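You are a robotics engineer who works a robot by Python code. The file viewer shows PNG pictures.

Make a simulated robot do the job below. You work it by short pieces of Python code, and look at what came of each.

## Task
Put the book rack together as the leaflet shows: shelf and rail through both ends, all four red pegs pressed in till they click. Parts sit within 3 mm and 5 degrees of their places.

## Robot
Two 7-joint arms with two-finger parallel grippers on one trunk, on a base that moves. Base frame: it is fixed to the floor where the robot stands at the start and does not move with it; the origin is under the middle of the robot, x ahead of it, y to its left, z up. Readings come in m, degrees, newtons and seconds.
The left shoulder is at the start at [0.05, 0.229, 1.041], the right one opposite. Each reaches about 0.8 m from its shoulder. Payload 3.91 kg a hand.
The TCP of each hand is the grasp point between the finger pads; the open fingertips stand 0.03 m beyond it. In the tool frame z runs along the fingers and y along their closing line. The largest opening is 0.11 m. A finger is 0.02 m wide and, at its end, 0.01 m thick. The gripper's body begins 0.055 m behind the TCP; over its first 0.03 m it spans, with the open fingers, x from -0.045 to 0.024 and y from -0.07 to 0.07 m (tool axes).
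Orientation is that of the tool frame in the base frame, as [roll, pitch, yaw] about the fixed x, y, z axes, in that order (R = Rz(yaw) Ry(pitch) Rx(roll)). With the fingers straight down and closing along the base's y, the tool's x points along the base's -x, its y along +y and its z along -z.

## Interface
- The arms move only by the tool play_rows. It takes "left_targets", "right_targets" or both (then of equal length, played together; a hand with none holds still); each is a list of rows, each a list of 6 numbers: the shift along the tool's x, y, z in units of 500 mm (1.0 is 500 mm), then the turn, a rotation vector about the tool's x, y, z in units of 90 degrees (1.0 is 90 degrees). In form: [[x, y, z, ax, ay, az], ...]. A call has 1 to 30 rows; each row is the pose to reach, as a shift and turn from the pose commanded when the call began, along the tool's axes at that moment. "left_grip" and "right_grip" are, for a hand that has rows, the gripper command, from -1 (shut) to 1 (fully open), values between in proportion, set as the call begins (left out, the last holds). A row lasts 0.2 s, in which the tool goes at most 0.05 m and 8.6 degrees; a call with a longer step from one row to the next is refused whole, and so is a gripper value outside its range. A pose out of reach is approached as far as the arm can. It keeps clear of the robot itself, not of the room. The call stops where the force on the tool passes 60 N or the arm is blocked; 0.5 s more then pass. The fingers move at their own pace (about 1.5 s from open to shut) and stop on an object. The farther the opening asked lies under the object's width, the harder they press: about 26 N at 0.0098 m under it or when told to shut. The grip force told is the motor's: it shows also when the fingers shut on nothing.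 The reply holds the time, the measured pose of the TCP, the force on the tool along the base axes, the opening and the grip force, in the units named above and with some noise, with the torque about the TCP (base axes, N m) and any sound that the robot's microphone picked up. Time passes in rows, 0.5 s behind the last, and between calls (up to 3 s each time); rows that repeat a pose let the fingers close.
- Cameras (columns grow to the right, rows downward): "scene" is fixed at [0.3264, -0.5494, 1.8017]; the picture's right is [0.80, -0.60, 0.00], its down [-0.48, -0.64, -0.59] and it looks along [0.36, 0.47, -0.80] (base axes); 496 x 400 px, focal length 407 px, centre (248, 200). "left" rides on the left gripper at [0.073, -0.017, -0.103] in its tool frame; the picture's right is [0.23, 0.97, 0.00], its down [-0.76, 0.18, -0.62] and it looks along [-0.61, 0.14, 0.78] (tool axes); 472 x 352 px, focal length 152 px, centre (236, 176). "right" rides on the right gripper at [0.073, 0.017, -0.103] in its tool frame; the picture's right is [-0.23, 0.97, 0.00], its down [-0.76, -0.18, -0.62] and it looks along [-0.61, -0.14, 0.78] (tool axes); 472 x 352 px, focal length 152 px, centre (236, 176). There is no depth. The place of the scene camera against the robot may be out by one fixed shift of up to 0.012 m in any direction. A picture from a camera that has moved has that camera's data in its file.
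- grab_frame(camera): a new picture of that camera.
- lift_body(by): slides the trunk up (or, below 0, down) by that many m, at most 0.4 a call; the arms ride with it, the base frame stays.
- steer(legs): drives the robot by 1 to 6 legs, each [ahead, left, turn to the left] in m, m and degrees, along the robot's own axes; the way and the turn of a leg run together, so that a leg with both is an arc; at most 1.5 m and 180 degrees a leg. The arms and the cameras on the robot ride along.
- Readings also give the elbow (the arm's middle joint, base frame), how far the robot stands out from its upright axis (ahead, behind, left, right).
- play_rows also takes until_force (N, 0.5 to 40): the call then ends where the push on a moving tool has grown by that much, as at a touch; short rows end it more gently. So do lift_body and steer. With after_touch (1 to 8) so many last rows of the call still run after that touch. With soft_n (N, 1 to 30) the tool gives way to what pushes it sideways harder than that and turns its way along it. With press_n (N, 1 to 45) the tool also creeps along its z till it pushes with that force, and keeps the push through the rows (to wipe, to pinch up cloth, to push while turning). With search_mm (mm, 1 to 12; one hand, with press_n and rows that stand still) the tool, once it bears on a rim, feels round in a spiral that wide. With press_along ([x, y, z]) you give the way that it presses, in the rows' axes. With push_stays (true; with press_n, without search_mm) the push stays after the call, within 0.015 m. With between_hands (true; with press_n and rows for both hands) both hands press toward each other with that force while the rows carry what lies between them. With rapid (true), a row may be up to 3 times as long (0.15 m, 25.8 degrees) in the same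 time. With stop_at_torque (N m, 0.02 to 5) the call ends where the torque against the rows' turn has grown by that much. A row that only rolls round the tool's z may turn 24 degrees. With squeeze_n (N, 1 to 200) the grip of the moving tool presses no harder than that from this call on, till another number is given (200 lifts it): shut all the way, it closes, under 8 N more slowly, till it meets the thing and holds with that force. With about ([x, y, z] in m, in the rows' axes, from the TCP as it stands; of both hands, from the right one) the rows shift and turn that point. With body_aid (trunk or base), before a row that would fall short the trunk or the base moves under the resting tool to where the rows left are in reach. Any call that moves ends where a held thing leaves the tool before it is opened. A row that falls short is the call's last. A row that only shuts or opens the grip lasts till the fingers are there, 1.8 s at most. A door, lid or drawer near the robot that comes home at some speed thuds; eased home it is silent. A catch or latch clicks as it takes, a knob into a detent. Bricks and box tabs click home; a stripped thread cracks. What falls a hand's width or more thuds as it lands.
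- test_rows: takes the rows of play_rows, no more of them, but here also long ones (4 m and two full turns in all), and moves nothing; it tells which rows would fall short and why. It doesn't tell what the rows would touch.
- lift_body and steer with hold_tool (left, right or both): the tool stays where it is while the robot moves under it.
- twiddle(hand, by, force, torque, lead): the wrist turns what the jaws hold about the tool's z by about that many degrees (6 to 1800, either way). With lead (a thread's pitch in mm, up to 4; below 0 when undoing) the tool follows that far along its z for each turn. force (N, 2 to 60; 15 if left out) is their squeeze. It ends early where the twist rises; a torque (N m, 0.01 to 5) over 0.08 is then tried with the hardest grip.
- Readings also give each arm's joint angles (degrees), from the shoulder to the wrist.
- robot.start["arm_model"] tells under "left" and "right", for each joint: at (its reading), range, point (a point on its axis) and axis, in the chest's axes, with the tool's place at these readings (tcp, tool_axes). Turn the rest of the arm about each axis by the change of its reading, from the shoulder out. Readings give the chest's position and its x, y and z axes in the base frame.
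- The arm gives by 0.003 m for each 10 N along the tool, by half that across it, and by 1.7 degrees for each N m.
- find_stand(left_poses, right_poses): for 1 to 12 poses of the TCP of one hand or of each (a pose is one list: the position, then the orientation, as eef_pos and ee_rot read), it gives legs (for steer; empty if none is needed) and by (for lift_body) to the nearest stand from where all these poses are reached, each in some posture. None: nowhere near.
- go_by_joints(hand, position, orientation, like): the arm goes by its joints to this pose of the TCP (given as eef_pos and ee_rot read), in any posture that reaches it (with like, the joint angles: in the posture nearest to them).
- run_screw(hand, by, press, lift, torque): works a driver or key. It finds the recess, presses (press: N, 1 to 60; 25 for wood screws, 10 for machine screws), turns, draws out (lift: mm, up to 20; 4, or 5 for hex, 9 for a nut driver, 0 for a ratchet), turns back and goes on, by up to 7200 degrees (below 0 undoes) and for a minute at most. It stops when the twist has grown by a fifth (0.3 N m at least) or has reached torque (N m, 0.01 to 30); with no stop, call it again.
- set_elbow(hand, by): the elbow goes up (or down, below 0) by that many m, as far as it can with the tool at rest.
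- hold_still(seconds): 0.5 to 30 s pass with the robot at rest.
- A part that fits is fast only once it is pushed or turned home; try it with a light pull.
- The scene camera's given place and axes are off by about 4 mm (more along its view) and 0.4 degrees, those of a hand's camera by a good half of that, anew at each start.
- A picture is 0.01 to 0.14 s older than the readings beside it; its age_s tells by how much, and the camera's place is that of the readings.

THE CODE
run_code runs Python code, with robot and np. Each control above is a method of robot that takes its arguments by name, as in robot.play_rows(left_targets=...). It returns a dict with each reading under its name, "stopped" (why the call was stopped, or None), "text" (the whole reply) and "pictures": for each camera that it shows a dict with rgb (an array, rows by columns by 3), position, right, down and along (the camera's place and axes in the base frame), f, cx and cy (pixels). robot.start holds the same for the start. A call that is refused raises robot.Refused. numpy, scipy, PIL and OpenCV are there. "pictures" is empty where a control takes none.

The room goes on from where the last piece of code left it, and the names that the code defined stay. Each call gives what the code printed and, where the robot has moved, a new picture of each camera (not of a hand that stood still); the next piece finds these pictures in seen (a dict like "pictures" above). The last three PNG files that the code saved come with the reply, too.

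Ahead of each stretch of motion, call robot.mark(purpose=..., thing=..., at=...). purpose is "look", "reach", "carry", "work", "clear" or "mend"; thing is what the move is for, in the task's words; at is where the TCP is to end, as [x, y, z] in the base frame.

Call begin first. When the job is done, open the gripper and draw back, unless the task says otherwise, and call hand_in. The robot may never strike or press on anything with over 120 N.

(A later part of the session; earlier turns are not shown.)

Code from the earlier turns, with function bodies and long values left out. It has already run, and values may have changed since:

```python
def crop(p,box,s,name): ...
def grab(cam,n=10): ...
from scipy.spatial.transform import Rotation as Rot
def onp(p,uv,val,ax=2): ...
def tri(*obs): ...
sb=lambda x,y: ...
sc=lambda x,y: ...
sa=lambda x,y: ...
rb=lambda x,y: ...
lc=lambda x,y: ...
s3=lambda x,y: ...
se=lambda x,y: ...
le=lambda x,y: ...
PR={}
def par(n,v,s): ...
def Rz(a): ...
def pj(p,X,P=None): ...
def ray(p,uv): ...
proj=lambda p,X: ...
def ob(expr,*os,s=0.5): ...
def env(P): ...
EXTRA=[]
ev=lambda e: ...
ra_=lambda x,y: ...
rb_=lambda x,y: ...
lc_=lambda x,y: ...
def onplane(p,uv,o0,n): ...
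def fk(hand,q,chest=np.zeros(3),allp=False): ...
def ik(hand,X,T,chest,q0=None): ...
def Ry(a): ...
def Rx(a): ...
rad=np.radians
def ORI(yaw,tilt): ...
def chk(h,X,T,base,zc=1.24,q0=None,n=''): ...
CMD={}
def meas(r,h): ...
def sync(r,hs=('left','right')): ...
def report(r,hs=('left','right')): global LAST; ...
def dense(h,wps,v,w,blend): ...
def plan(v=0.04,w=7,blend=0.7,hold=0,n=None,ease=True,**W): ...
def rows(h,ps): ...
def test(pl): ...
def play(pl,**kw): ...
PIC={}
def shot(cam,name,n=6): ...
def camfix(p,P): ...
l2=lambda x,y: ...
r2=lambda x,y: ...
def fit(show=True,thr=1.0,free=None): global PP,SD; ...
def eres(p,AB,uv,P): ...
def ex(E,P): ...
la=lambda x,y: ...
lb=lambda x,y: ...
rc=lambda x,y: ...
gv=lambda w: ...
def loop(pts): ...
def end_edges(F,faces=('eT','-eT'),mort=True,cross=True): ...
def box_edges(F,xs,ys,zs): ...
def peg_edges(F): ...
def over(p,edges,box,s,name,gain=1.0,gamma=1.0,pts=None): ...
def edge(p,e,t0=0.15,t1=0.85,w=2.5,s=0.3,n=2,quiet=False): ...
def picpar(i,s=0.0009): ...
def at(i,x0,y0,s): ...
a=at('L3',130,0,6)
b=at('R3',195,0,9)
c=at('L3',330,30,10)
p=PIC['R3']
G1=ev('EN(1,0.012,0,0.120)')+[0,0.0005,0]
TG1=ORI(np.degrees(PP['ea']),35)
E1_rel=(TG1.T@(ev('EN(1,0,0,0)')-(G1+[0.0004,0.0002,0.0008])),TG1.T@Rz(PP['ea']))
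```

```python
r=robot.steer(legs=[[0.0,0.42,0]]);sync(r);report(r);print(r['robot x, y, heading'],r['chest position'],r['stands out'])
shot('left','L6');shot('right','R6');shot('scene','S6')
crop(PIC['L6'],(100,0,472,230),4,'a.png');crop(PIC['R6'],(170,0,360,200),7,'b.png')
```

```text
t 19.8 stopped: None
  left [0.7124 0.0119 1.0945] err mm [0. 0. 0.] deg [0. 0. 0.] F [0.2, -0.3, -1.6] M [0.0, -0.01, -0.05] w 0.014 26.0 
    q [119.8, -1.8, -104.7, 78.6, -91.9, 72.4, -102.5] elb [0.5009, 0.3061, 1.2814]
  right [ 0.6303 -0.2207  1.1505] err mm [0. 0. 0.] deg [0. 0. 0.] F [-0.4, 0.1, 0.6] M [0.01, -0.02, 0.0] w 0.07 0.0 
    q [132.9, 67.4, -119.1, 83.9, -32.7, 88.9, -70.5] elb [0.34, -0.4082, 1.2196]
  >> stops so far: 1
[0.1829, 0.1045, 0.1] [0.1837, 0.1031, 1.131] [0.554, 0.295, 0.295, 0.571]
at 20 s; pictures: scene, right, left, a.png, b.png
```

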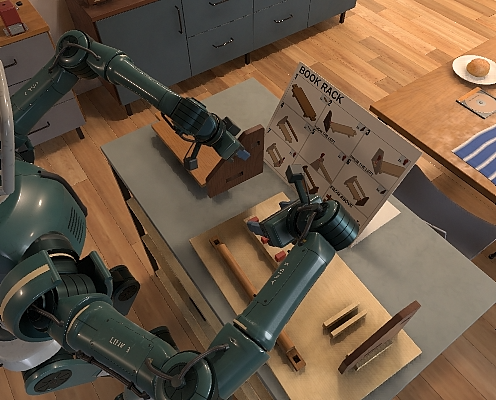

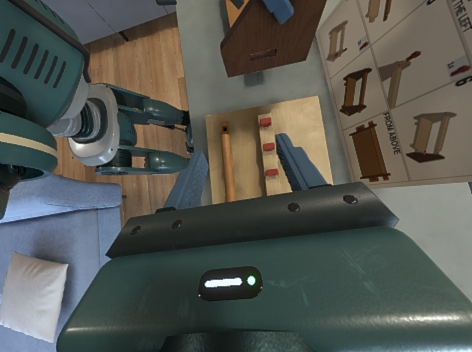

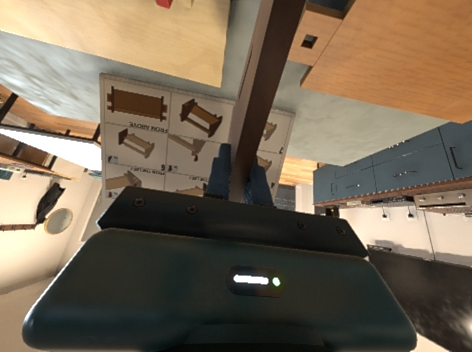

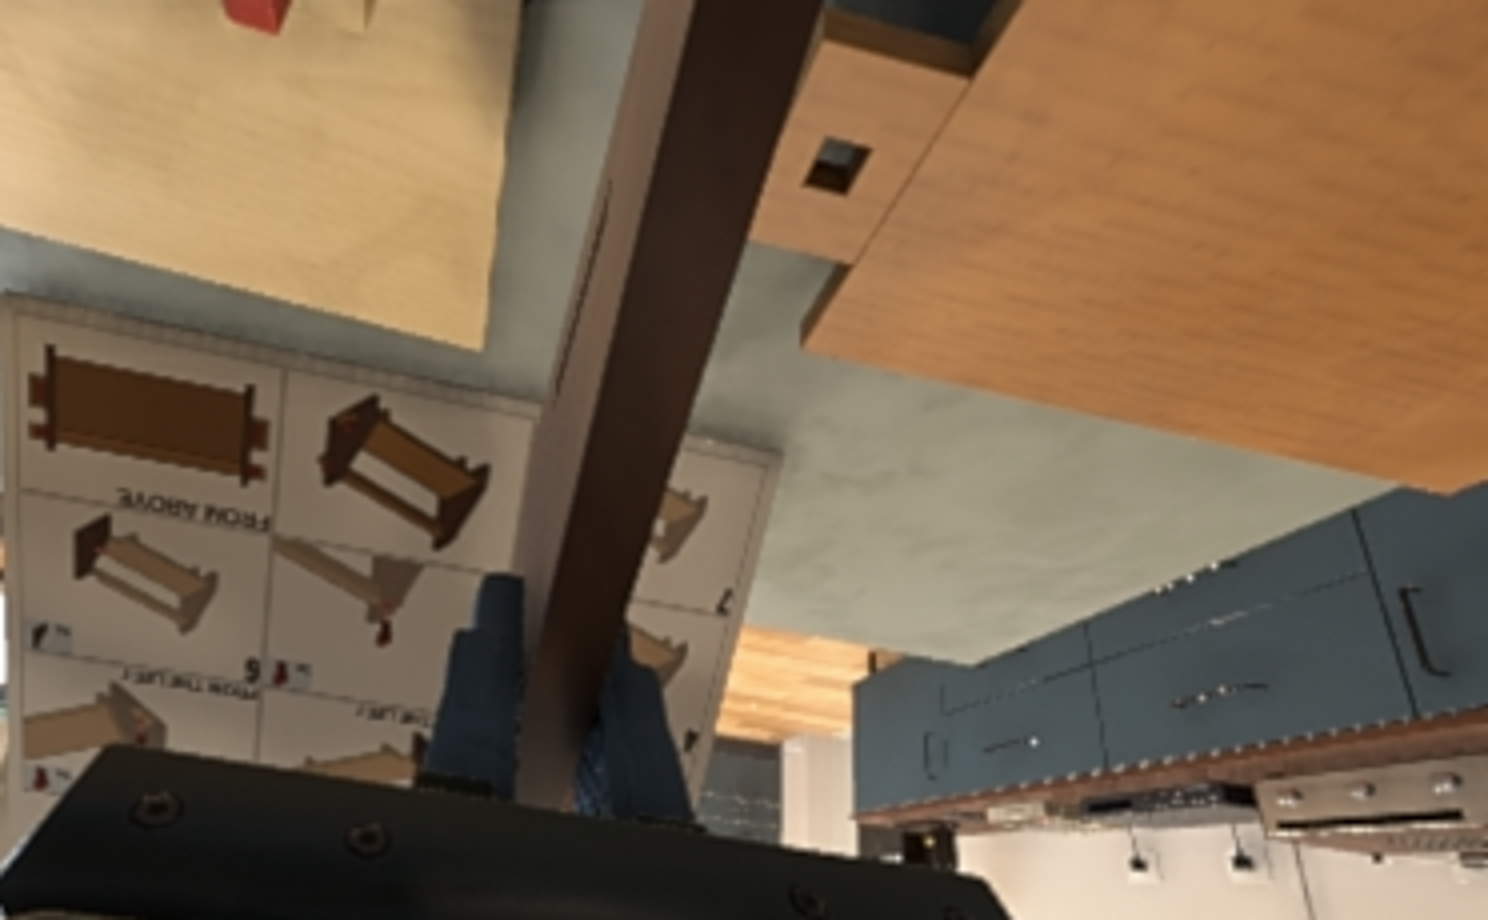

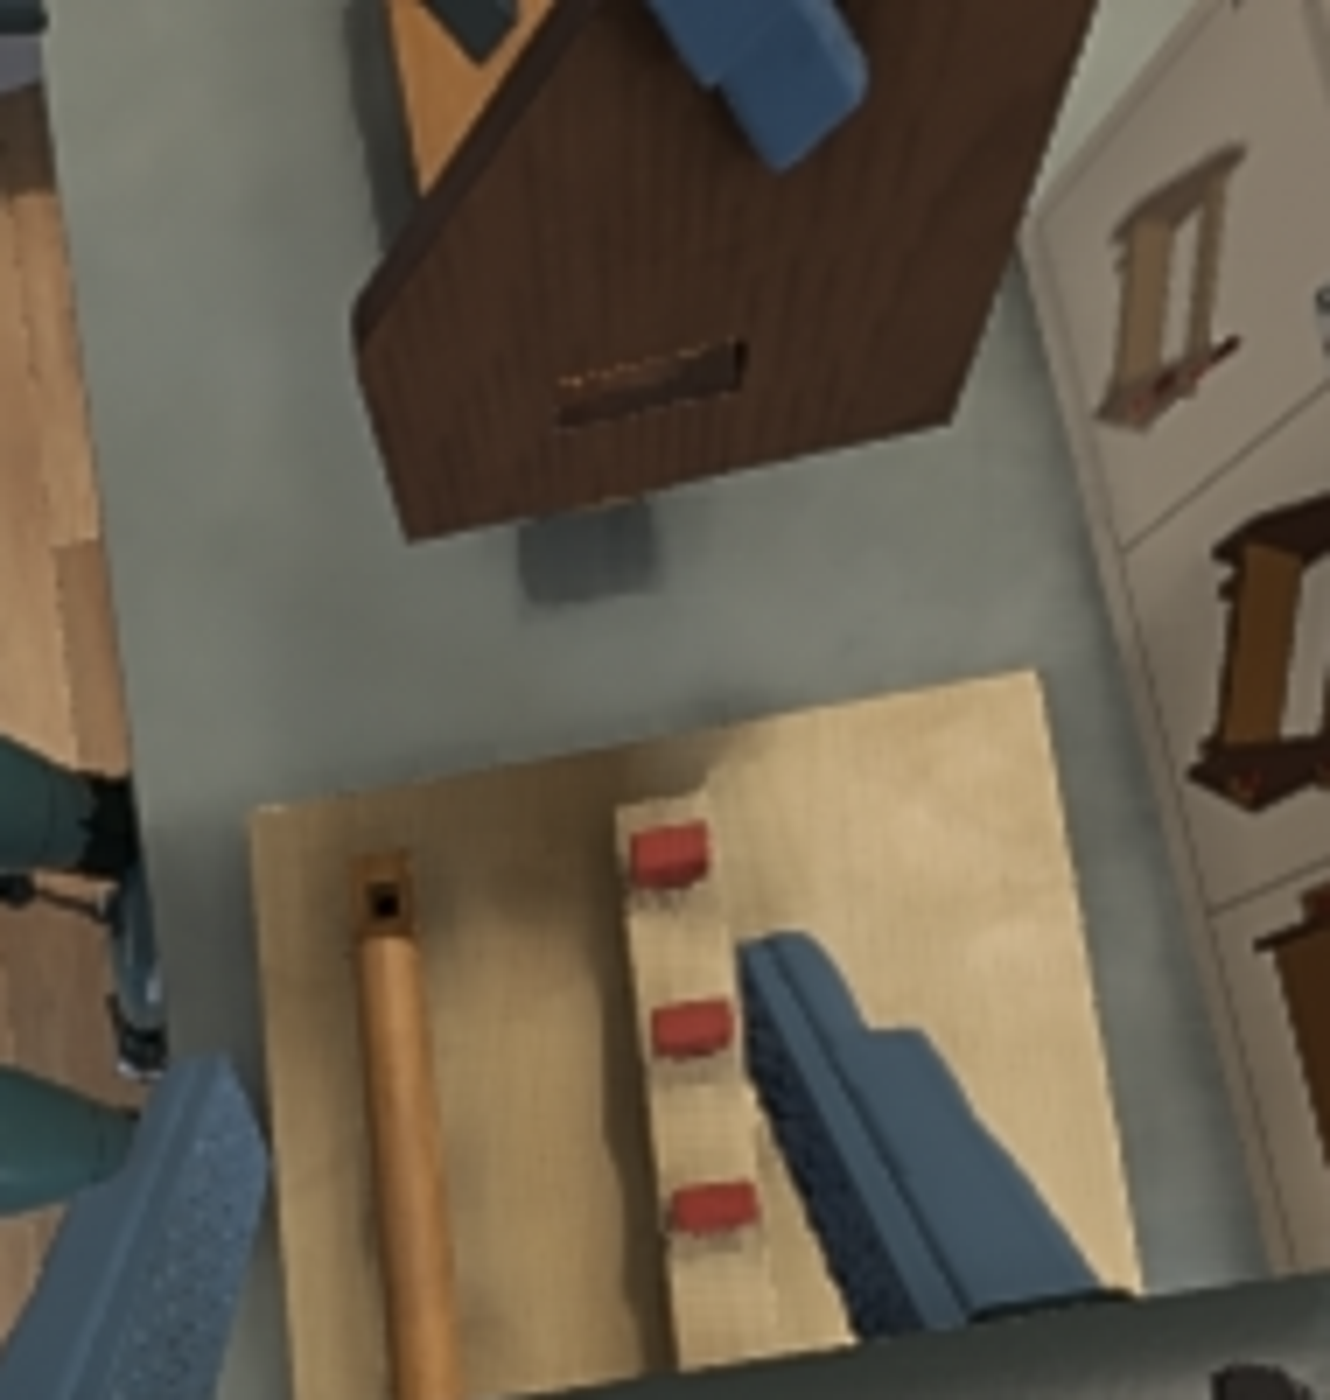

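```python
def toolpose(i,P=None):
    P=P or PP;p=PIC[i];h='left' if i[0]=='L' else 'right';X,T=p['tools'][h]
    if i+'_t0' in P:
        Rr=Rot.from_rotvec([P[f'{i}_r{k}'] for k in range(3)]).as_matrix()
        X=p['position']+np.array([P[f'{i}_t{k}'] for k in range(3)])+Rr@(X-p['position']);T=Rr@T
    return X,T
REL={}
def held(n,rel,st=(0.001,0.0003,0.001),sr=(0.3,1,0.3)):
    REL[n]=rel
    for k in range(3): par(f'{n}t{k}',0,st[k]);par(f'{n}r{k}',0,rad(sr[k]))
def relpose(n,P=None):
    P=P or PP;t,Rm=REL[n];Rr=Rot.from_rotvec([P[f'{n}r{k}'] for k in range(3)]).as_matrix()
    return Rr@t+np.array([P[f'{n}t{k}'] for k in range(3)]),Rr@Rm
def ex2(E,P):
    ch={}
    def HE(n,i,x=0,y=0,z=0):
        if (n,i) not in ch:
            X,T=toolpose(i,P);t,Rm=relpose(n,P);ch[n,i]=(X+T@t,T@Rm)
        o,M=ch[n,i];return o+M@np.array([x,y,z])
    E['HE']=HE
EXTRA.append(ex2);held('A',E1_rel);par('hW',.0055,.002)
for i in ('L4','L5','L6','R6'): picpar(i)
PIC['R5']['id']='R3';PIC['R4']['id']='R3'
for k in ('position','right','down','along'): PIC['R5'][k]=PIC['R3'][k];PIC['R4'][k]=PIC['R3'][k]
for q in ('R4','R5'): PIC[q].pop('M0',None)
a=at('L6',100,0,4);b=at('R6',170,0,7);c=at('R5',195,0,8);d=at('L4',130,0,5)
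ob('SH(0,-sL-hO)',a(837,166));ob('SH(sW,-sL)',a(800,348));ob('SH(-tW,-sL)',a(972,77));ob('SH(tW,-sL)',a(852,266));ob('SH(sW,sL)',a(1448,496),s=1);ob('V(c4x,c4y,zt+mt)',a(483,352),b(1036,668))
ob('V(c2x,c2y,zt+mt)',b(247,810));ob('RA(0,sL+hO)',b(384,902))
ob("HE('A','L6',-eW,-eT,0)",b(408,546));ob("HE('A','L6',eW,-eT,0)",b(949,424));ob("HE('A','L6',m1x,-eT,m1z)",b(651,386))
ob("HE('A','L5',-eW,-eT,0)",c(266,620));ob("HE('A','L5',eW,-eT,0)",c(885,484));ob("HE('A','L5',m1x,-eT,m1z)",c(542,437))
ob('EN(2,m1x-m1w,eT,m1z+m1h)',d(135,140));ob('EN(2,m1x-m1w,eT,m1z-m1h)',d(169,68));ob('EN(2,m1x+m1w,eT,m1z-m1h)',d(232,382));ob('EN(2,m1x+m1w,eT,m1z+m1h)',d(216,442))
ob('EN(2,m2x-m2w,eT,m2z-m2h)',d(158,793));ob('EN(2,m2x-m2w,eT,m2z+m2h)',d(138,856));ob('EN(2,m2x+m2w,eT,m2z-m2h)',d(184,833));ob('EN(2,m2x+m2w,eT,m2z+m2h)',d(168,891))
import time;t0=time.time()
fit(show=False,thr=1.5);print(time.time()-t0)
p=PIC['L6']
edge(p,'(SH(sW,-sL),SH(sW,sL))',.03,.7,n=4);edge(p,'(SH(tW,-sL),SH(tW,-sL-tL))',.3,.75);edge(p,'(SH(-tW,-sL),SH(-tW,-sL-tL))',.15,.75)
for e in box_edges('SH(',('-hW','hW'),('-sL-hO-hW','-sL-hO+hW'),('0',)): edge(p,e,w=1.5)
for p,i in ((PIC['R6'],'L6'),(PIC['R5'],'L5')):
    F=f"HE('A','{i}',"
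    edge(p,f'({F}-eW,-eT,0),{F}eW,-eT,0))',n=3);edge(p,f'({F}eW,-eT,0),{F}eW,-eT,eH))',.05,.4);edge(p,f'({F}-eW,-eT,0),{F}-eW,-eT,eH0))')
fit(thr=1.3)
shelf_edges=box_edges('SH(',('-sW','sW'),('-sL','sL'),('0','-sT'))+box_edges('SH(',('-tW','tW'),('sL','sL+tL'),('0','-sT'))+box_edges('SH(',('-tW','tW'),('-sL','-sL-tL'),('0','-sT'))+box_edges('SH(',('-hW','hW'),('-sL-hO-hW','-sL-hO+hW'),('0',))+box_edges('SH(',('-hW','hW'),('sL+hO-hW','sL+hO+hW'),('0',))
over(PIC['R5'],end_edges("HE('A','L5',",('-eT',)),(210,0,340,90),9,'a.png',gamma=.6)
over(PIC['S6'],end_edges("HE('A','L6',",('-eT',)),(190,110,280,210),9,'b.png',gamma=.6)
print('table left edge',[onp(*a(*q),PP['zt']) for q in [(1395,490),(1200,570),(975,665)]],[onp(*s3(*q),PP['zt']) for q in [(215,187),(335,140),(570,25)]])
```

```text
rms 0.3194250291933609 0.19068868130174177
5.147372245788574
L6 (SH(sW,-sL),SH(sW,sL)) [(0.1, 16), (-0.3, 23), (-0.2, 26), (-0.4, 23)]
L6 (SH(tW,-sL),SH(tW,-sL-tL)) [(0.0, 30), (0.0, 22)]
L6 (SH(-tW,-sL),SH(-tW,-sL-tL)) [(-0.9, 76), (-0.9, 75)]
L6 (SH(-hW,-sL-hO-hW,0),SH(hW,-sL-hO-hW,0)) [(1.2, 74), (1.0, 111)]
L6 (SH(hW,-sL-hO-hW,0),SH(hW,-sL-hO+hW,0)) [(1.1, 102)]
L6 (SH(hW,-sL-hO+hW,0),SH(-hW,-sL-hO+hW,0)) ['x', 'x']
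L6 (SH(-hW,-sL-hO+hW,0),SH(-hW,-sL-hO-hW,0)) [(0.5, 85)]
R6 (HE('A','L6',-eW,-eT,0),HE('A','L6',eW,-eT,0)) [(-0.3, 31), (-0.2, 55), (-0.2, 87)]
R6 (HE('A','L6',eW,-eT,0),HE('A','L6',eW,-eT,eH)) [(0.2, 85), (0.3, 67)]
R6 (HE('A','L6',-eW,-eT,0),HE('A','L6',-eW,-eT,eH0)) [(-0.2, 85), (-0.1, 87)]
R3 (HE('A','L5',-eW,-eT,0),HE('A','L5',eW,-eT,0)) [(-0.1, 159), (-0.1, 181), (0.0, 189)]
R3 (HE('A','L5',eW,-eT,0),HE('A','L5',eW,-eT,eH)) [(0.3, 121), (0.4, 97)]
R3 (HE('A','L5',-eW,-eT,0),HE('A','L5',-eW,-eT,eH0)) [(-0.2, 120), (-0.2, 122)]
St0=0.0010±0.0033; Sr0=0.0073±0.0026; St1=0.0013±0.0028; Sr1=-0.0093±0.0031; St2=-0.0000±0.0024; Sr2=0.0002±0.0023; Sk=-0.0004±0.0020; Sf=0.0001±0.0019; Lt0=-0.0010±0.0004; Lr0=0.0012±0.0022; Lt1=-0.0005±0.0006; Lr1=0.0030±0.0016; Lt2=-0.0040±0.0009; Lr2=0.0022±0.0014; Lk=-0.0013±0.0010; Lf=-0.0001±0.0017; Rt0=-0.0050±0.0004; Rr0=-0.0043±0.0021; Rt1=0.0009±0.0006; Rr1=0.0014±0.0021; Rt2=0.0002±0.0010; Rr2=-0.0011±0.0016; Rk=0.0005±0.0012; Rf=-0.0005±0.0018; zt=0.8836±0.0020; mt=0.0049±0.0018; sx=0.7051±0.0011; sy=0.2484±0.0010; sa=-0.0164±0.0022; sh=0.0411±0.0020; sL=0.1500±0.0005; sW=0.0594±0.0004; tW=0.0248±0.0002; tL=0.0412±0.0005; hO=0.0220±0.0004; sT=0.0126±0.0013; rx=0.5668±0.0008; ry=-0.2368±0.0007; ra=-0.0770±0.0024; rh=0.0128±0.0012; rW=0.0112±0.0005; rT=0.0120±0.0050; px=0.6767±0.0007; py=-0.1751±0.0006; pa=-0.0753±0.0030; pd=0.0600±0.0002; ph=0.0457±0.0009; pL=0.0125±0.0001; pW=0.0059±0.0002; e1x=0.6998±0.0007; e1y=-0.4078±0.0005; e2x=0.6934±0.0008; e2y=-0.4876±0.0005; ea=-0.0768±0.0023; eW=0.0806±0.0003; eT=0.0068±0.0001; eH=0.1633±0.0008; eH0=0.0643±0.0010; eX=0.0326±0.0004; m1z=0.0370±0.0007; m1w=0.0252±0.0003; m1h=0.0078±0.0003; m2x=0.0562±0.0005; m2z=0.1184±0.0008; m2w=0.0123±0.0004; m2h=0.0073±0.0003; c1x=0.4893±0.0015; c1y=0.4533±0.0027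; c2x=0.5308±0.0010; c2y=-0.0104±0.0011; c3x=0.4907±0.0011; c3y=-0.5360±0.0012; c4x=0.8267±0.0012; c4y=-0.0322±0.0010; c5x=0.7859±0.0013; c5y=-0.5593±0.0010; fw=0.0095±0.0002; fz=0.0294±0.0008; fy=0.0554±0.0004; m1x=-0.0057±0.0004; pH=0.0171±0.0007; At0=-0.0003±0.0007; Ar0=-0.0006±0.0045; At1=-0.0000±0.0003; Ar1=0.0009±0.0060; At2=-0.0002±0.0008; Ar2=0.0008±0.0046; hW=0.0064±0.0002
  res L2 EN(1,eW,eT,eH) [-0.1  1.4]
  res R2 EN(1,eX,-eT,eH) [ 1.3 -0.4]
  res R3 EN(1,eW,-eT,eH) [ 1.1 -0.8]
rms 0.32885005976045323 0.16104346069850592
table left edge [array([0.8058, 0.4481, 0.8836]), array([0.8924, 0.4445, 0.8836]), array([1.0767, 0.4417, 0.8836])] [array([0.6676, 0.4497, 0.8836]), array([0.7924, 0.4381, 0.8836]), array([1.0818, 0.4438, 0.8836])]
at 20 s; pictures: a.png, b.png
```

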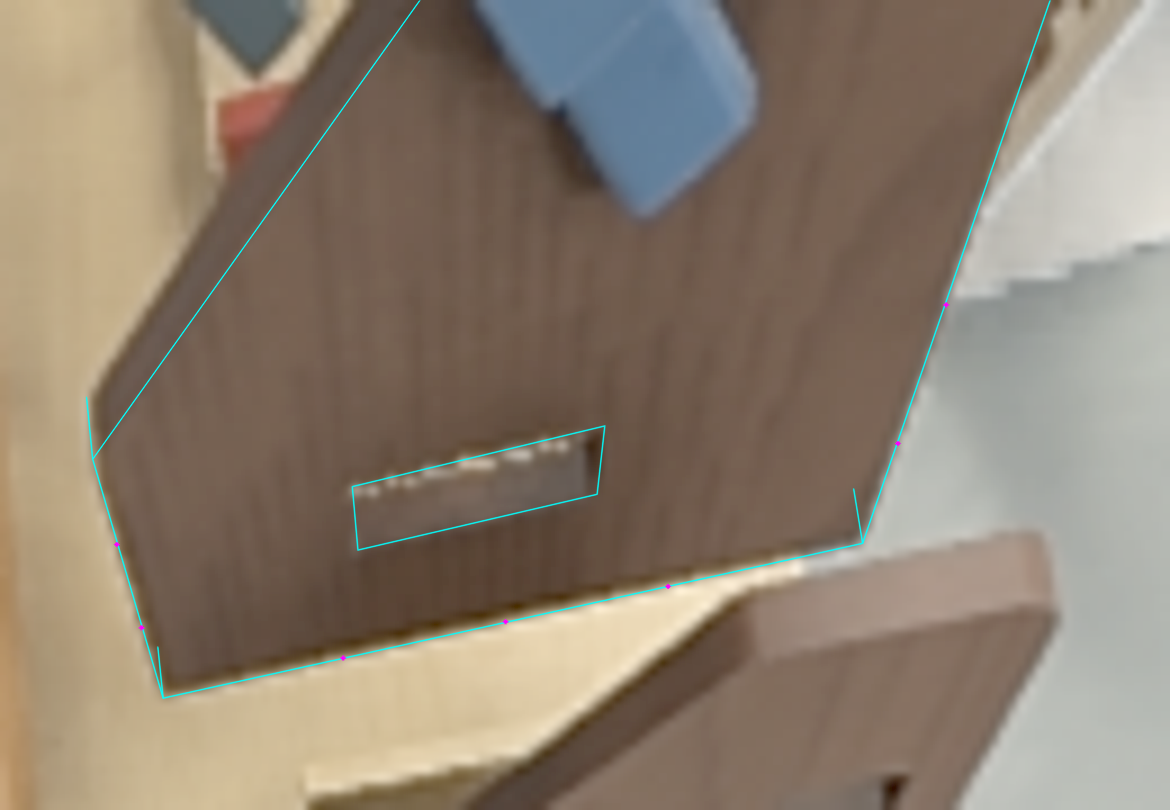

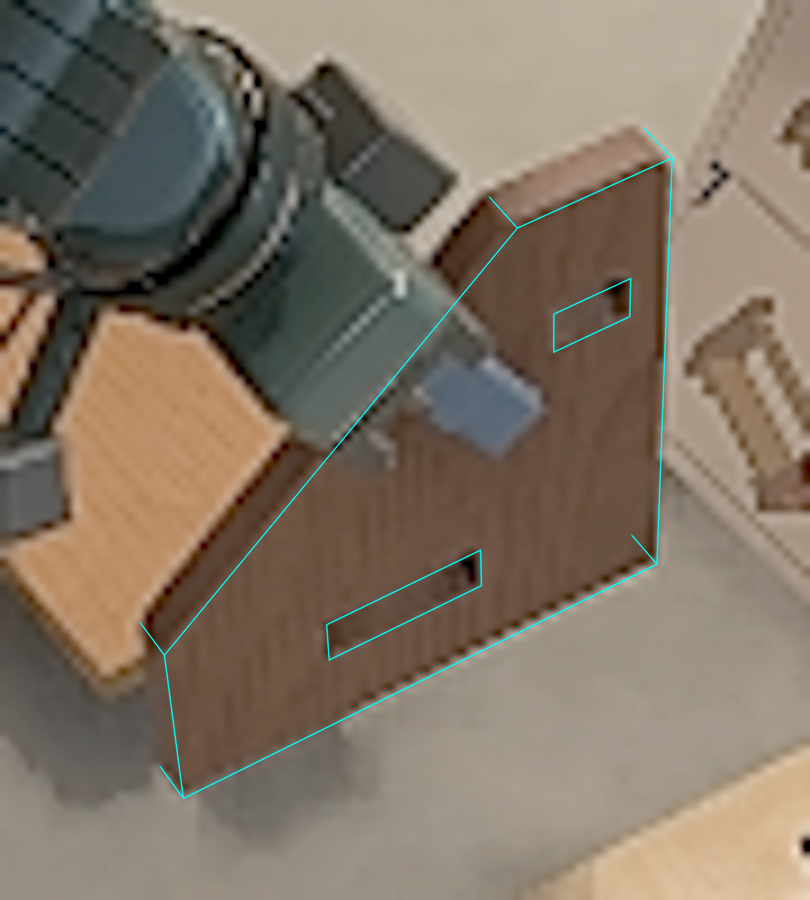

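```python
def tool_for(n,o,M):
    t,Rm=relpose(n);T=M@Rm.T;return o-T@t,T
def endL(gap,dz=0,dx=0):  # gap: inner face to the shoulder
    return tool_for('A',ev(f'SH(-m1x+{dx},sL+{gap}+0.007,-0.006-m1z+{dz})'),Rz(PP['sa']))
X,T=endL(0.047,0.003);print(X)
TS=ORI(-91,-50);XS=ev('SH(0,0.045,0.0266+0.005)')
pl=plan(left=[(X+[0,0.012,0.08],T),(X+[0,0.006,0.025],T),(X,T)],right=[(XS+[0,-0.05,0.07],TS),(XS,TS)],blend=0.5)
for (a,_),(b,_) in zip(pl['left'],pl['right']): print(a,b)
t=test(pl)
```

```text
[0.7264 0.4528 1.0052]
[0.713  0.0317 1.0941] [ 0.6336 -0.2004  1.1451]
[0.7141 0.0678 1.0933] [ 0.6396 -0.1635  1.1352]
[0.7152 0.1039 1.0926] [ 0.6456 -0.1266  1.1253]
[0.7163 0.14   1.0919] [ 0.6516 -0.0897  1.1154]
[0.7175 0.176  1.0911] [ 0.6576 -0.0528  1.1056]
[0.7186 0.2121 1.0904] [ 0.6636 -0.0159  1.0957]
[0.7197 0.2482 1.0896] [0.6696 0.021  1.0858]
[0.7208 0.2843 1.0889] [0.6756 0.0579 1.0759]
[0.7219 0.3203 1.0881] [0.6816 0.0948 1.066 ]
[0.723  0.3564 1.0874] [0.6876 0.1317 1.0562]
[0.7241 0.3925 1.0867] [0.6936 0.1686 1.0463]
[0.7252 0.4282 1.0857] [0.6996 0.2055 1.0363]
[0.7261 0.4559 1.0775] [0.7045 0.2397 1.0223]
[0.7263 0.4604 1.0492] [0.7058 0.2652 0.9955]
[0.7264 0.4558 1.0193] [0.7058 0.2844 0.9689]
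[0.7264 0.4528 1.0052] [0.7058 0.2934 0.9563]
rows [16, 16] every row is in reach
at 20 s; pictures: scene
```

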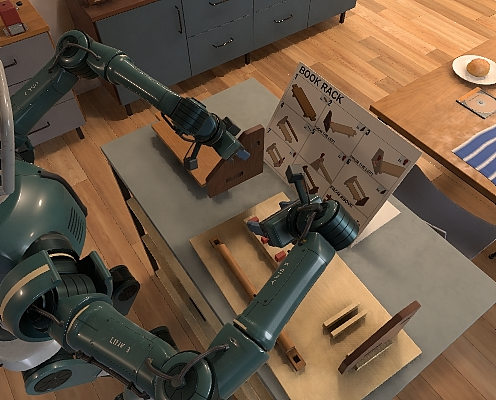

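```python
robot.mark(purpose='carry',thing='first end',at=list(X))
r=play(pl)
shot('left','L7');shot('right','R7');shot('scene','S7');picpar('L7');picpar('R7')
over(PIC['R7'],end_edges("HE('A','L7',",('-eT',))+shelf_edges,(190,0,340,90),9,'a.png',gamma=.6)
crop(PIC['R7'],(190,0,340,90),9,'b.png')
over(PIC['L7'],end_edges("HE('A','L7',",('-eT',))+shelf_edges,(120,0,300,140),7,'c.png',gamma=.7)
```

```text
t 23.5 stopped: None
  left [0.7236 0.4539 1.0038] err mm [-2.8  1.1 -1.4] deg [-0.2  0.2 -0.1] F [0.1, 0.5, -1.9] M [0.03, 0.0, -0.04] w 0.014 26.5 
    q [117.8, 67.1, -118.7, 105.1, -103.0, 56.4, -138.3] elb [0.3585, 0.6134, 1.1853]
  right [0.7037 0.2954 0.9574] err mm [-2.1  2.   1.1] deg [0.  0.1 0.1] F [0.3, 0.3, 0.1] M [0.0, 0.01, -0.01] w 0.07 0.0 
    q [97.1, -2.8, -113.3, 61.6, -30.5, 34.1, -55.5] elb [0.5411, -0.0929, 1.1639]
  >> left joints allow a turn about the tool's z of: [30.0, -310.0]
  >> right joints allow a turn about the tool's z of: [260.0, -130.0]
  >> stops so far: 1
at 23 s; pictures: scene, right, left, a.png, b.png, c.png
```

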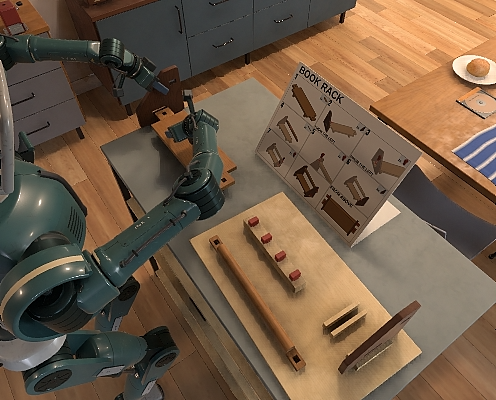

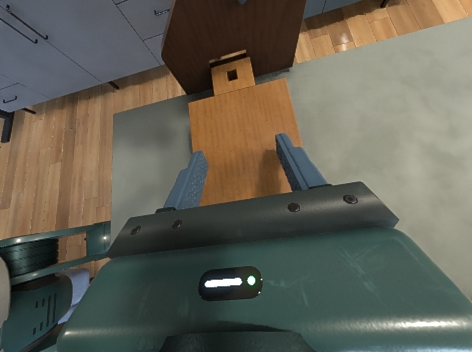

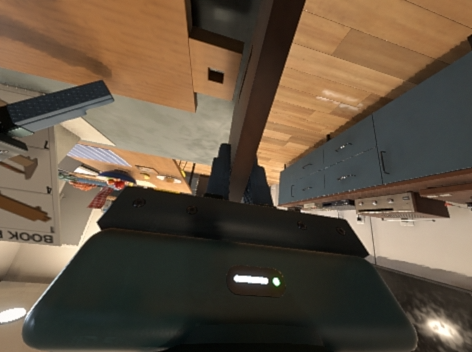

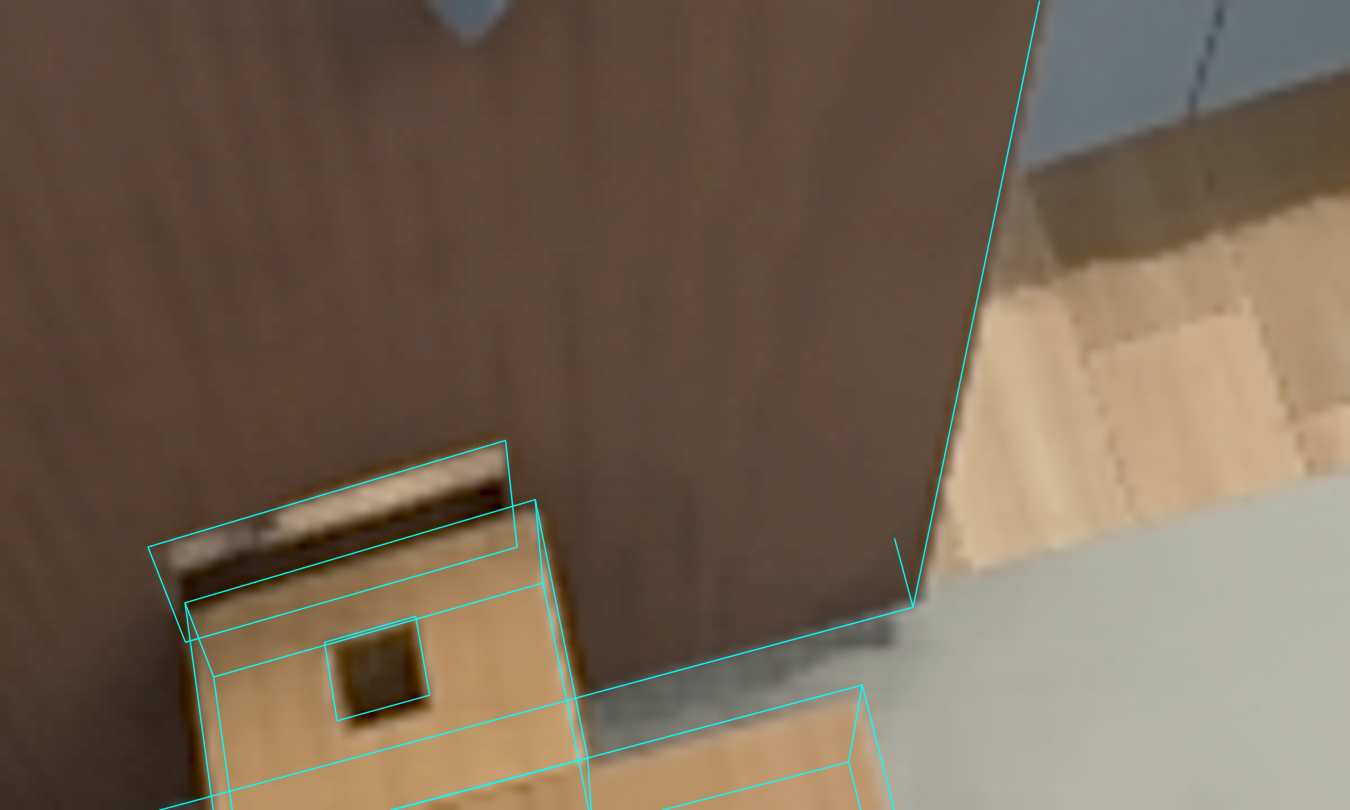

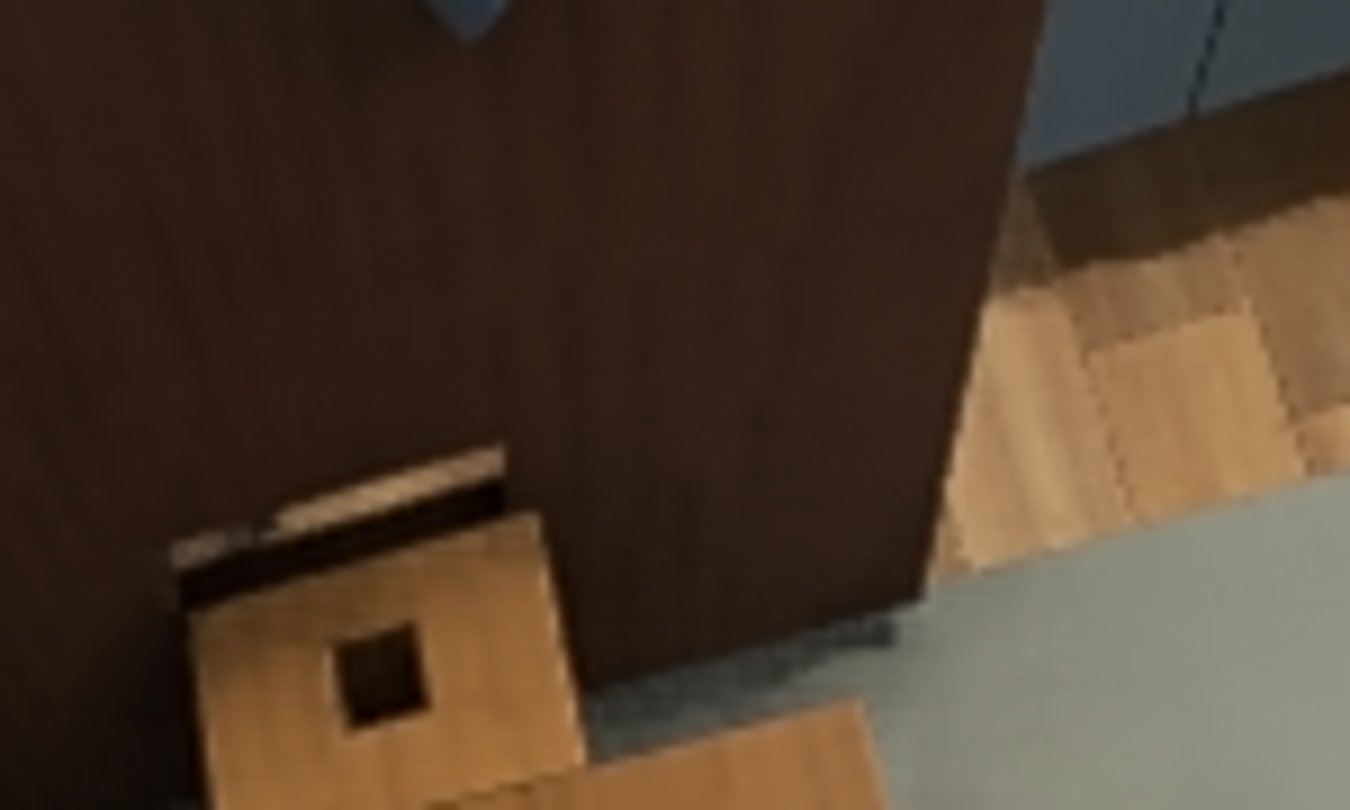

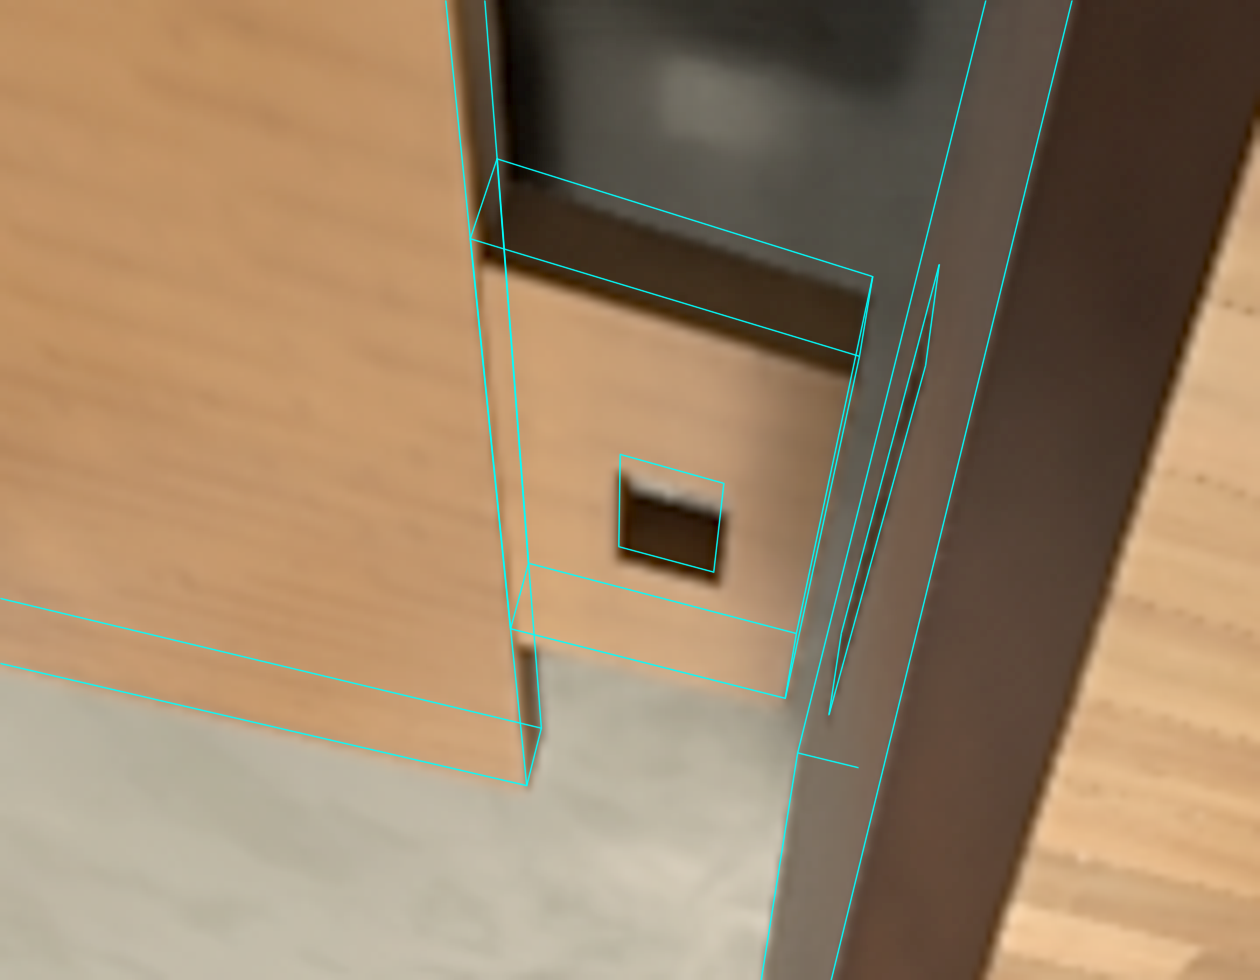

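```python
par('tW1',0.0248,0.002);par('tZ',0,0.0007);par('tZ0',0,0.0005)
a=at('R7',190,0,9);c=at('L7',120,0,7)
ob('SH(0,sL+hO)',a(381,675),c(671,527));ob('SH(tW1,sL+tL,tZ)',a(540,510),c(784,709));ob('SH(-tW1,sL+tL,tZ)',a(186,614),c(853,379));ob('SH(-tW,sL,tZ0)',c(480,263));ob('SH(sW,sL)',a(863,699),c(530,793))
ob("HE('A','L7',eW,-eT,0)",a(923,601));ob("HE('A','L7',m1x+m1w,-eT,m1z+m1h)",a(509,438),s=1)
loc=[n for n in PR if n[:2] in('L7','R7')or n[0] in 'As']
fit(show=False,thr=1.5)
p=PIC['R7'];F="HE('A','L7',"
edge(p,f'({F}eW,-eT,0),{F}eW,-eT,eH))',.03,.45,n=3);edge(p,f'({F}-eW,-eT,0),{F}-eW,-eT,eH0))');edge(p,f'({F}-eW,-eT,0),{F}eW,-eT,0))',.65,.97);edge(p,f'({F}-eW,-eT,eH0),{F}eX,-eT,eH))',.03,.3)
edge(p,f'({F}m1x-m1w,-eT,m1z+m1h),{F}m1x+m1w,-eT,m1z+m1h))',.45,.9,w=1.5);edge(p,f'({F}m1x-m1w,eT,m1z-m1h),{F}m1x+m1w,eT,m1z-m1h))',.45,.9,w=1.5)
for p in (PIC['R7'],PIC['L7']):
    edge(p,'(SH(-tW,sL,tZ0),SH(-tW1,sL+tL,tZ))',n=3);edge(p,'(SH(tW,sL,tZ0),SH(tW1,sL+tL,tZ))',n=3);edge(p,'(SH(-tW1,sL+tL,tZ),SH(tW1,sL+tL,tZ))',n=3)
    for e in box_edges('SH(',('-hW','hW'),('sL+hO-hW','sL+hO+hW'),('0',)): edge(p,e,w=1.5)
    edge(p,'(SH(sW,sL),SH(sW,-sL))',.02,.22,n=3);edge(p,'(SH(sW,sL),SH(tW,sL))',w=1.5)
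edge(PIC['R7'],'(SH(-sW,sL),SH(-sW,-sL))',.02,.22,n=3);edge(PIC['R7'],'(SH(-sW,sL),SH(-tW,sL))')
edge(PIC['L7'],'(SH(-tW,sL,-sT-tZ0),SH(-tW1,sL+tL,-sT-tZ))',.25,.85,n=3)
p=PIC['L7']
for y in ('eT','-eT'): edge(p,f'({F}-eW,{y},eH0),{F}eX,{y},eH))',0.25,0.65,n=3)
edge(p,f'({F}eW,-eT,0),{F}eW,-eT,eH))',.05,.28)
fit(thr=1.3)
def toSH(X): return (X-ev('SH(0,0,0)'))@Rz(PP['sa'])
print('mortise in shelf frame',toSH(ev(F+'m1x,-eT,m1z)')),'bottom',ev(F+'-eW,0,0)'),ev(F+'eW,0,0)'))
Xt,Tt=toolpose('L7');print(np.degrees(Rot.from_matrix(Rz(PP['sa']).T@Tt@relpose('A')[1]).as_rotvec()),Xt-CMD['left'][0])
over(PIC['R7'],end_edges(F)+['(SH(-tW,sL,tZ0),SH(-tW1,sL+tL,tZ))','(SH(tW,sL,tZ0),SH(tW1,sL+tL,tZ))'],(200,40,265,90),18,'a.png',gamma=.5)
```

```text
rms 0.33118035090822695 0.16495315043166142
R7 (HE('A','L7',eW,-eT,0),HE('A','L7',eW,-eT,eH)) [(0.5, 121), (0.7, 78)]
R7 (HE('A','L7',-eW,-eT,0),HE('A','L7',-eW,-eT,eH0)) [(0.8, 128), (0.8, 73)]
R7 (HE('A','L7',-eW,-eT,0),HE('A','L7',eW,-eT,0)) [(-0.3, 25), (-0.5, 32)]
R7 (HE('A','L7',-eW,-eT,eH0),HE('A','L7',eX,-eT,eH)) [(-0.1, 52), (-0.3, 41)]
R7 (HE('A','L7',m1x-m1w,-eT,m1z+m1h),HE('A','L7',m1x+m1w,-eT,m1z+m1h)) [(0.1, 104), (0.1, 100)]
R7 (HE('A','L7',m1x-m1w,eT,m1z-m1h),HE('A','L7',m1x+m1w,eT,m1z-m1h)) [(0.0, 116), (0.0, 112)]
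R7 (SH(-tW,sL,tZ0),SH(-tW1,sL+tL,tZ)) [(-0.4, 104), (-0.4, 95), (-0.3, 67)]
R7 (SH(tW,sL,tZ0),SH(tW1,sL+tL,tZ)) [(-0.3, 116), (-0.3, 117), (-0.2, 96)]
R7 (SH(-tW1,sL+tL,tZ),SH(tW1,sL+tL,tZ)) [(0.1, 63), (0.1, 65), (0.1, 79)]
R7 (SH(-hW,sL+hO-hW,0),SH(hW,sL+hO-hW,0)) [(0.5, 111)]
R7 (SH(hW,sL+hO-hW,0),SH(hW,sL+hO+hW,0)) [(-0.5, 101)]
R7 (SH(hW,sL+hO+hW,0),SH(-hW,sL+hO+hW,0)) [(0.4, 67)]
R7 (SH(-hW,sL+hO+hW,0),SH(-hW,sL+hO-hW,0)) [(-0.4, 87)]
R7 (SH(sW,sL),SH(sW,-sL)) [(1.4, 28), (1.3, 28), (1.2, 25)]
R7 (SH(sW,sL),SH(tW,sL)) [(-0.2, 47), (-0.2, 50)]
L7 (SH(-tW,sL,tZ0),SH(-tW1,sL+tL,tZ)) [(0.3, 108), (0.4, 102), (0.4, 82)]
L7 (SH(tW,sL,tZ0),SH(tW1,sL+tL,tZ)) [(0.2, 19), (0.3, 16), (0.2, 16)]
L7 (SH(-tW1,sL+tL,tZ),SH(tW1,sL+tL,tZ)) [(0.1, 18), (0.1, 23), (0.1, 35)]
L7 (SH(-hW,sL+hO-hW,0),SH(hW,sL+hO-hW,0)) [(0.8, 109), (0.7, 109)]
L7 (SH(hW,sL+hO-hW,0),SH(hW,sL+hO+hW,0)) [(0.3, 123), (0.3, 119)]
L7 (SH(hW,sL+hO+hW,0),SH(-hW,sL+hO+hW,0)) [(0.8, 99), (0.7, 89)]
L7 (SH(-hW,sL+hO+hW,0),SH(-hW,sL+hO-hW,0)) ['x', 'x']
L7 (SH(sW,sL),SH(sW,-sL)) [(0.1, 24), (0.1, 34), (0.2, 32)]
L7 (SH(sW,sL),SH(tW,sL)) [(-0.3, 89), (-0.2, 96)]
R7 (SH(-sW,sL),SH(-sW,-sL)) [(0.0, 38), (-0.2, 26), (0.1, 52)]
R7 (SH(-sW,sL),SH(-tW,sL)) [(0.0, 93), (0.0, 98)]
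L7 (SH(-tW,sL,-sT-tZ0),SH(-tW1,sL+tL,-sT-tZ)) [(-0.2, 34), (-0.2, 36), (-0.1, 31)]
L7 (HE('A','L7',-eW,eT,eH0),HE('A','L7',eX,eT,eH)) [(-0.2, 128), (-0.2, 134), (-0.3, 54)]
L7 (HE('A','L7',-eW,-eT,eH0),HE('A','L7',eX,-eT,eH)) [(0.2, 23), (0.0, 34), (0.1, 17)]
L7 (HE('A','L7',eW,-eT,0),HE('A','L7',eW,-eT,eH)) [(0.1, 89), (0.1, 100)]
St0=0.0011±0.0033; Sr0=0.0062±0.0025; St1=0.0002±0.0027; Sr1=-0.0096±0.0030; St2=-0.0004±0.0023; Sr2=0.0008±0.0022; Sk=-0.0004±0.0020; Sf=0.0002±0.0019; Lt0=-0.0009±0.0003; Lr0=-0.0001±0.0021; Lt1=-0.0011±0.0006; Lr1=0.0028±0.0013; Lt2=-0.0054±0.0008; Lr2=0.0021±0.0012; Lk=-0.0007±0.0010; Lf=0.0014±0.0018; Rt0=-0.0048±0.0004; Rr0=-0.0056±0.0020; Rt1=0.0004±0.0006; Rr1=0.0002±0.0019; Rt2=-0.0009±0.0009; Rr2=-0.0014±0.0014; Rk=0.0005±0.0011; Rf=-0.0004±0.0018; zt=0.8831±0.0019; mt=0.0051±0.0018; sx=0.7047±0.0006; sy=0.2482±0.0006; sa=-0.0197±0.0015; sh=0.0417±0.0019; sL=0.1502±0.0003; sW=0.0590±0.0002; tW=0.0249±0.0001; tL=0.0407±0.0002; hO=0.0219±0.0002; sT=0.0123±0.0004; rx=0.5665±0.0007; ry=-0.2367±0.0006; ra=-0.0776±0.0022; rh=0.0131±0.0011; rW=0.0112±0.0005; rT=0.0120±0.0050; px=0.6763±0.0007; py=-0.1751±0.0006; pa=-0.0758±0.0028; pd=0.0600±0.0002; ph=0.0462±0.0007; pL=0.0125±0.0001; pW=0.0059±0.0002; e1x=0.6994±0.0007; e1y=-0.4079±0.0005; e2x=0.6931±0.0007; e2y=-0.4876±0.0005; ea=-0.0765±0.0021; eW=0.0805±0.0002; eT=0.0068±0.0001; eH=0.1640±0.0007; eH0=0.0654±0.0006; eX=0.0325±0.0004; m1z=0.0368±0.0004; m1w=0.0254±0.0002; m1h=0.0078±0.0002; m2x=0.0562±0.0005; m2z=0.1188±0.0006; m2w=0.0123±0.0004; m2h=0.0073±0.0003; c1x=0.4893±0.0012; c1y=0.4539±0.0026; c2x=0.5306±0.0008; c2y=-0.0100±0.0010; c3x=0.4904±0.0010; c3y=-0.5361±0.0011; c4x=0.8270±0.0011; c4y=-0.0323±0.0009; c5x=0.7857±0.0012; c5y=-0.5594±0.0010; fw=0.0096±0.0002; fz=0.0303±0.0007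; fy=0.0560±0.0003; m1x=-0.0057±0.0004; pH=0.0171±0.0007; At0=-0.0017±0.0006; Ar0=-0.0012±0.0025; At1=-0.0001±0.0002; Ar1=-0.0045±0.0049; At2=-0.0012±0.0008; Ar2=0.0011±0.0033; hW=0.0067±0.0001; tW1=0.0248±0.0002; tZ=0.0005±0.0002; tZ0=0.0004±0.0003
  res L2 EN(1,eW,eT,eH) [-0.   1.4]
  res R3 EN(1,eW,-eT,eH) [ 1.1 -0.8]
  eres R7 (SH(-hW,sL+hO+hW,0),SH(-hW,sL+hO-hW,0)) [-0.9]
rms 0.3312655043301187 0.18746739446995817
mortise in shelf frame [-0.0026  0.198  -0.003 ] bottom [0.6315 0.4543 0.8846] [0.7925 0.4515 0.8852]
[-0.1285 -0.2012  0.1347] [-0.0032  0.0009 -0.0014]
at 23 s; pictures: a.png
```

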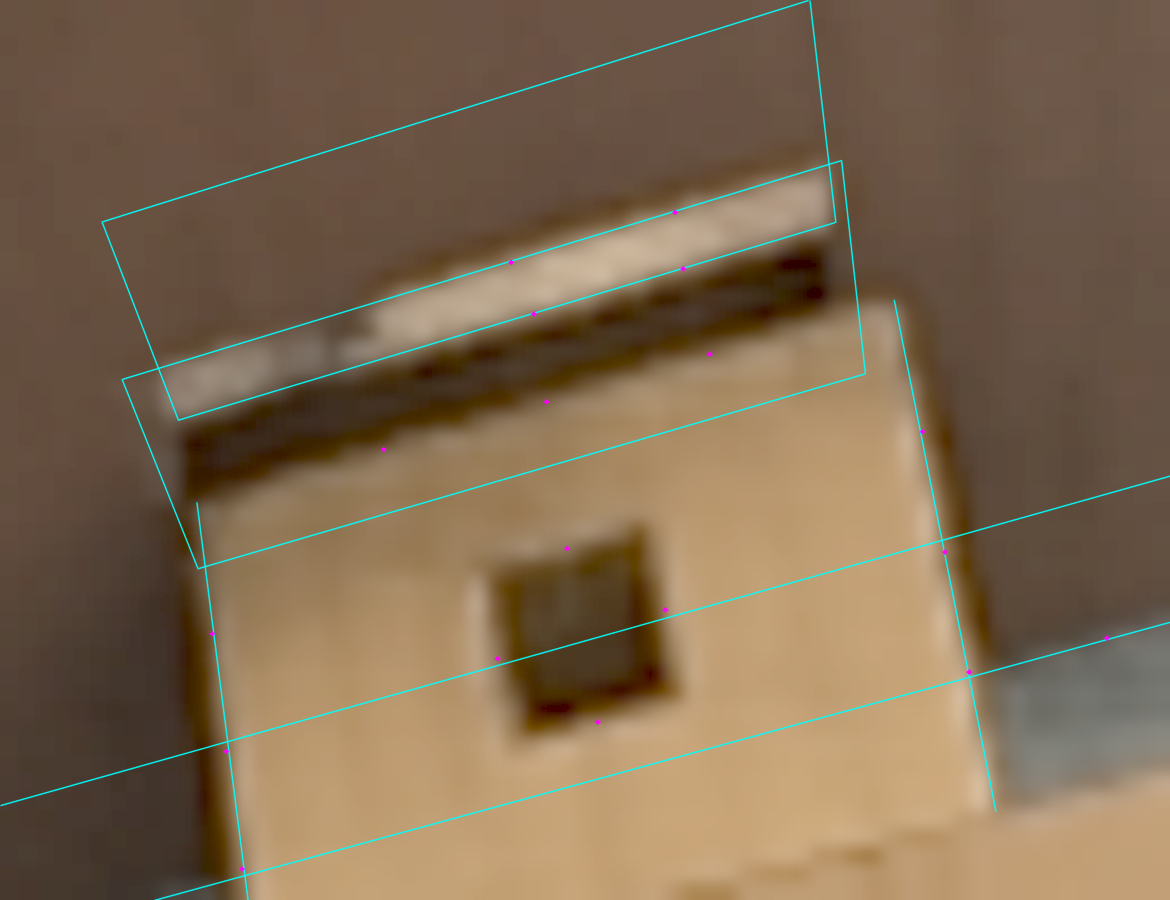

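```python
def rel(h,d,frame=None,**kw):
    X,T=CMD[h];d=np.array(d,float)
    if frame is not None: d=frame@d
    return plan(**{h:[(X+d,T)]},**kw)
def along(h,d): return [float(a) for a in CMD[h][1].T@np.array(d,float)]
robot.mark(purpose='work',thing='shelf (steady it)',at=list(CMD['right'][0]-[0,0,0.006]))
r=play({'right':[CMD['right']]*6},press_n=8,press_along=along('right',[0,0,-1]),push_stays=True)
robot.mark(purpose='carry',thing='first end',at=list(endL(0)[0]))
FS=Rz(PP['sa'])
r=play(rel('left',[0.0029,-0.006,-0.0024],FS,n=2));report(r,['right'])
shot('left','L8');shot('right','R8');picpar('L8');picpar('R8')
F="HE('A','L8',"
over(PIC['R8'],end_edges(F)+['(SH(-tW,sL,tZ0),SH(-tW1,sL+tL,tZ))','(SH(tW,sL,tZ0),SH(tW1,sL+tL,tZ))'],(200,35,265,85),18,'a.png',gamma=.5)
```

```text
t 25.0 stopped: None
  right [0.7042 0.2938 0.9507] err mm [-1.6  0.4 -5.6] deg [ 0.4 -0.  -0.1] F [0.6, -0.3, 6.7] M [0.11, -0.01, 0.0] w 0.07 0.0 
    q [95.9, -2.8, -113.1, 61.1, -30.7, 33.6, -56.3] elb [0.543, -0.0922, 1.1558]
  >> right joints allow a turn about the tool's z of: [260.0, -130.0]
  >> stops so far: 1
t 25.8 stopped: None
  left [0.7275 0.4468 1.0027] err mm [-1.6  0.  -0.1] deg [-0.1  0.1  0. ] F [-0.1, 0.0, -2.0] M [0.01, 0.01, 0.03] w 0.014 26.1 
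    q [117.1, 65.8, -118.6, 104.8, -103.5, 55.9, -137.1] elb [0.3621, 0.6074, 1.1877]
  >> left joints allow a turn about the tool's z of: [30.0, -310.0]
  >> stops so far: 1
t 25.8 stopped: None
  right [0.7042 0.2939 0.9507] err mm [0.  0.1 0. ] deg [ 0.4 -0.  -0.1] F [-0.1, -0.3, 7.6] M [0.13, 0.08, 0.01] w 0.07 0.1 
    q [95.9, -2.8, -113.1, 61.1, -30.7, 33.6, -56.3] elb [0.543, -0.0922, 1.1558]
  >> left joints allow a turn about the tool's z of: [30.0, -310.0]
  >> stops so far: 1
at 26 s; pictures: scene, right, left, a.png
```

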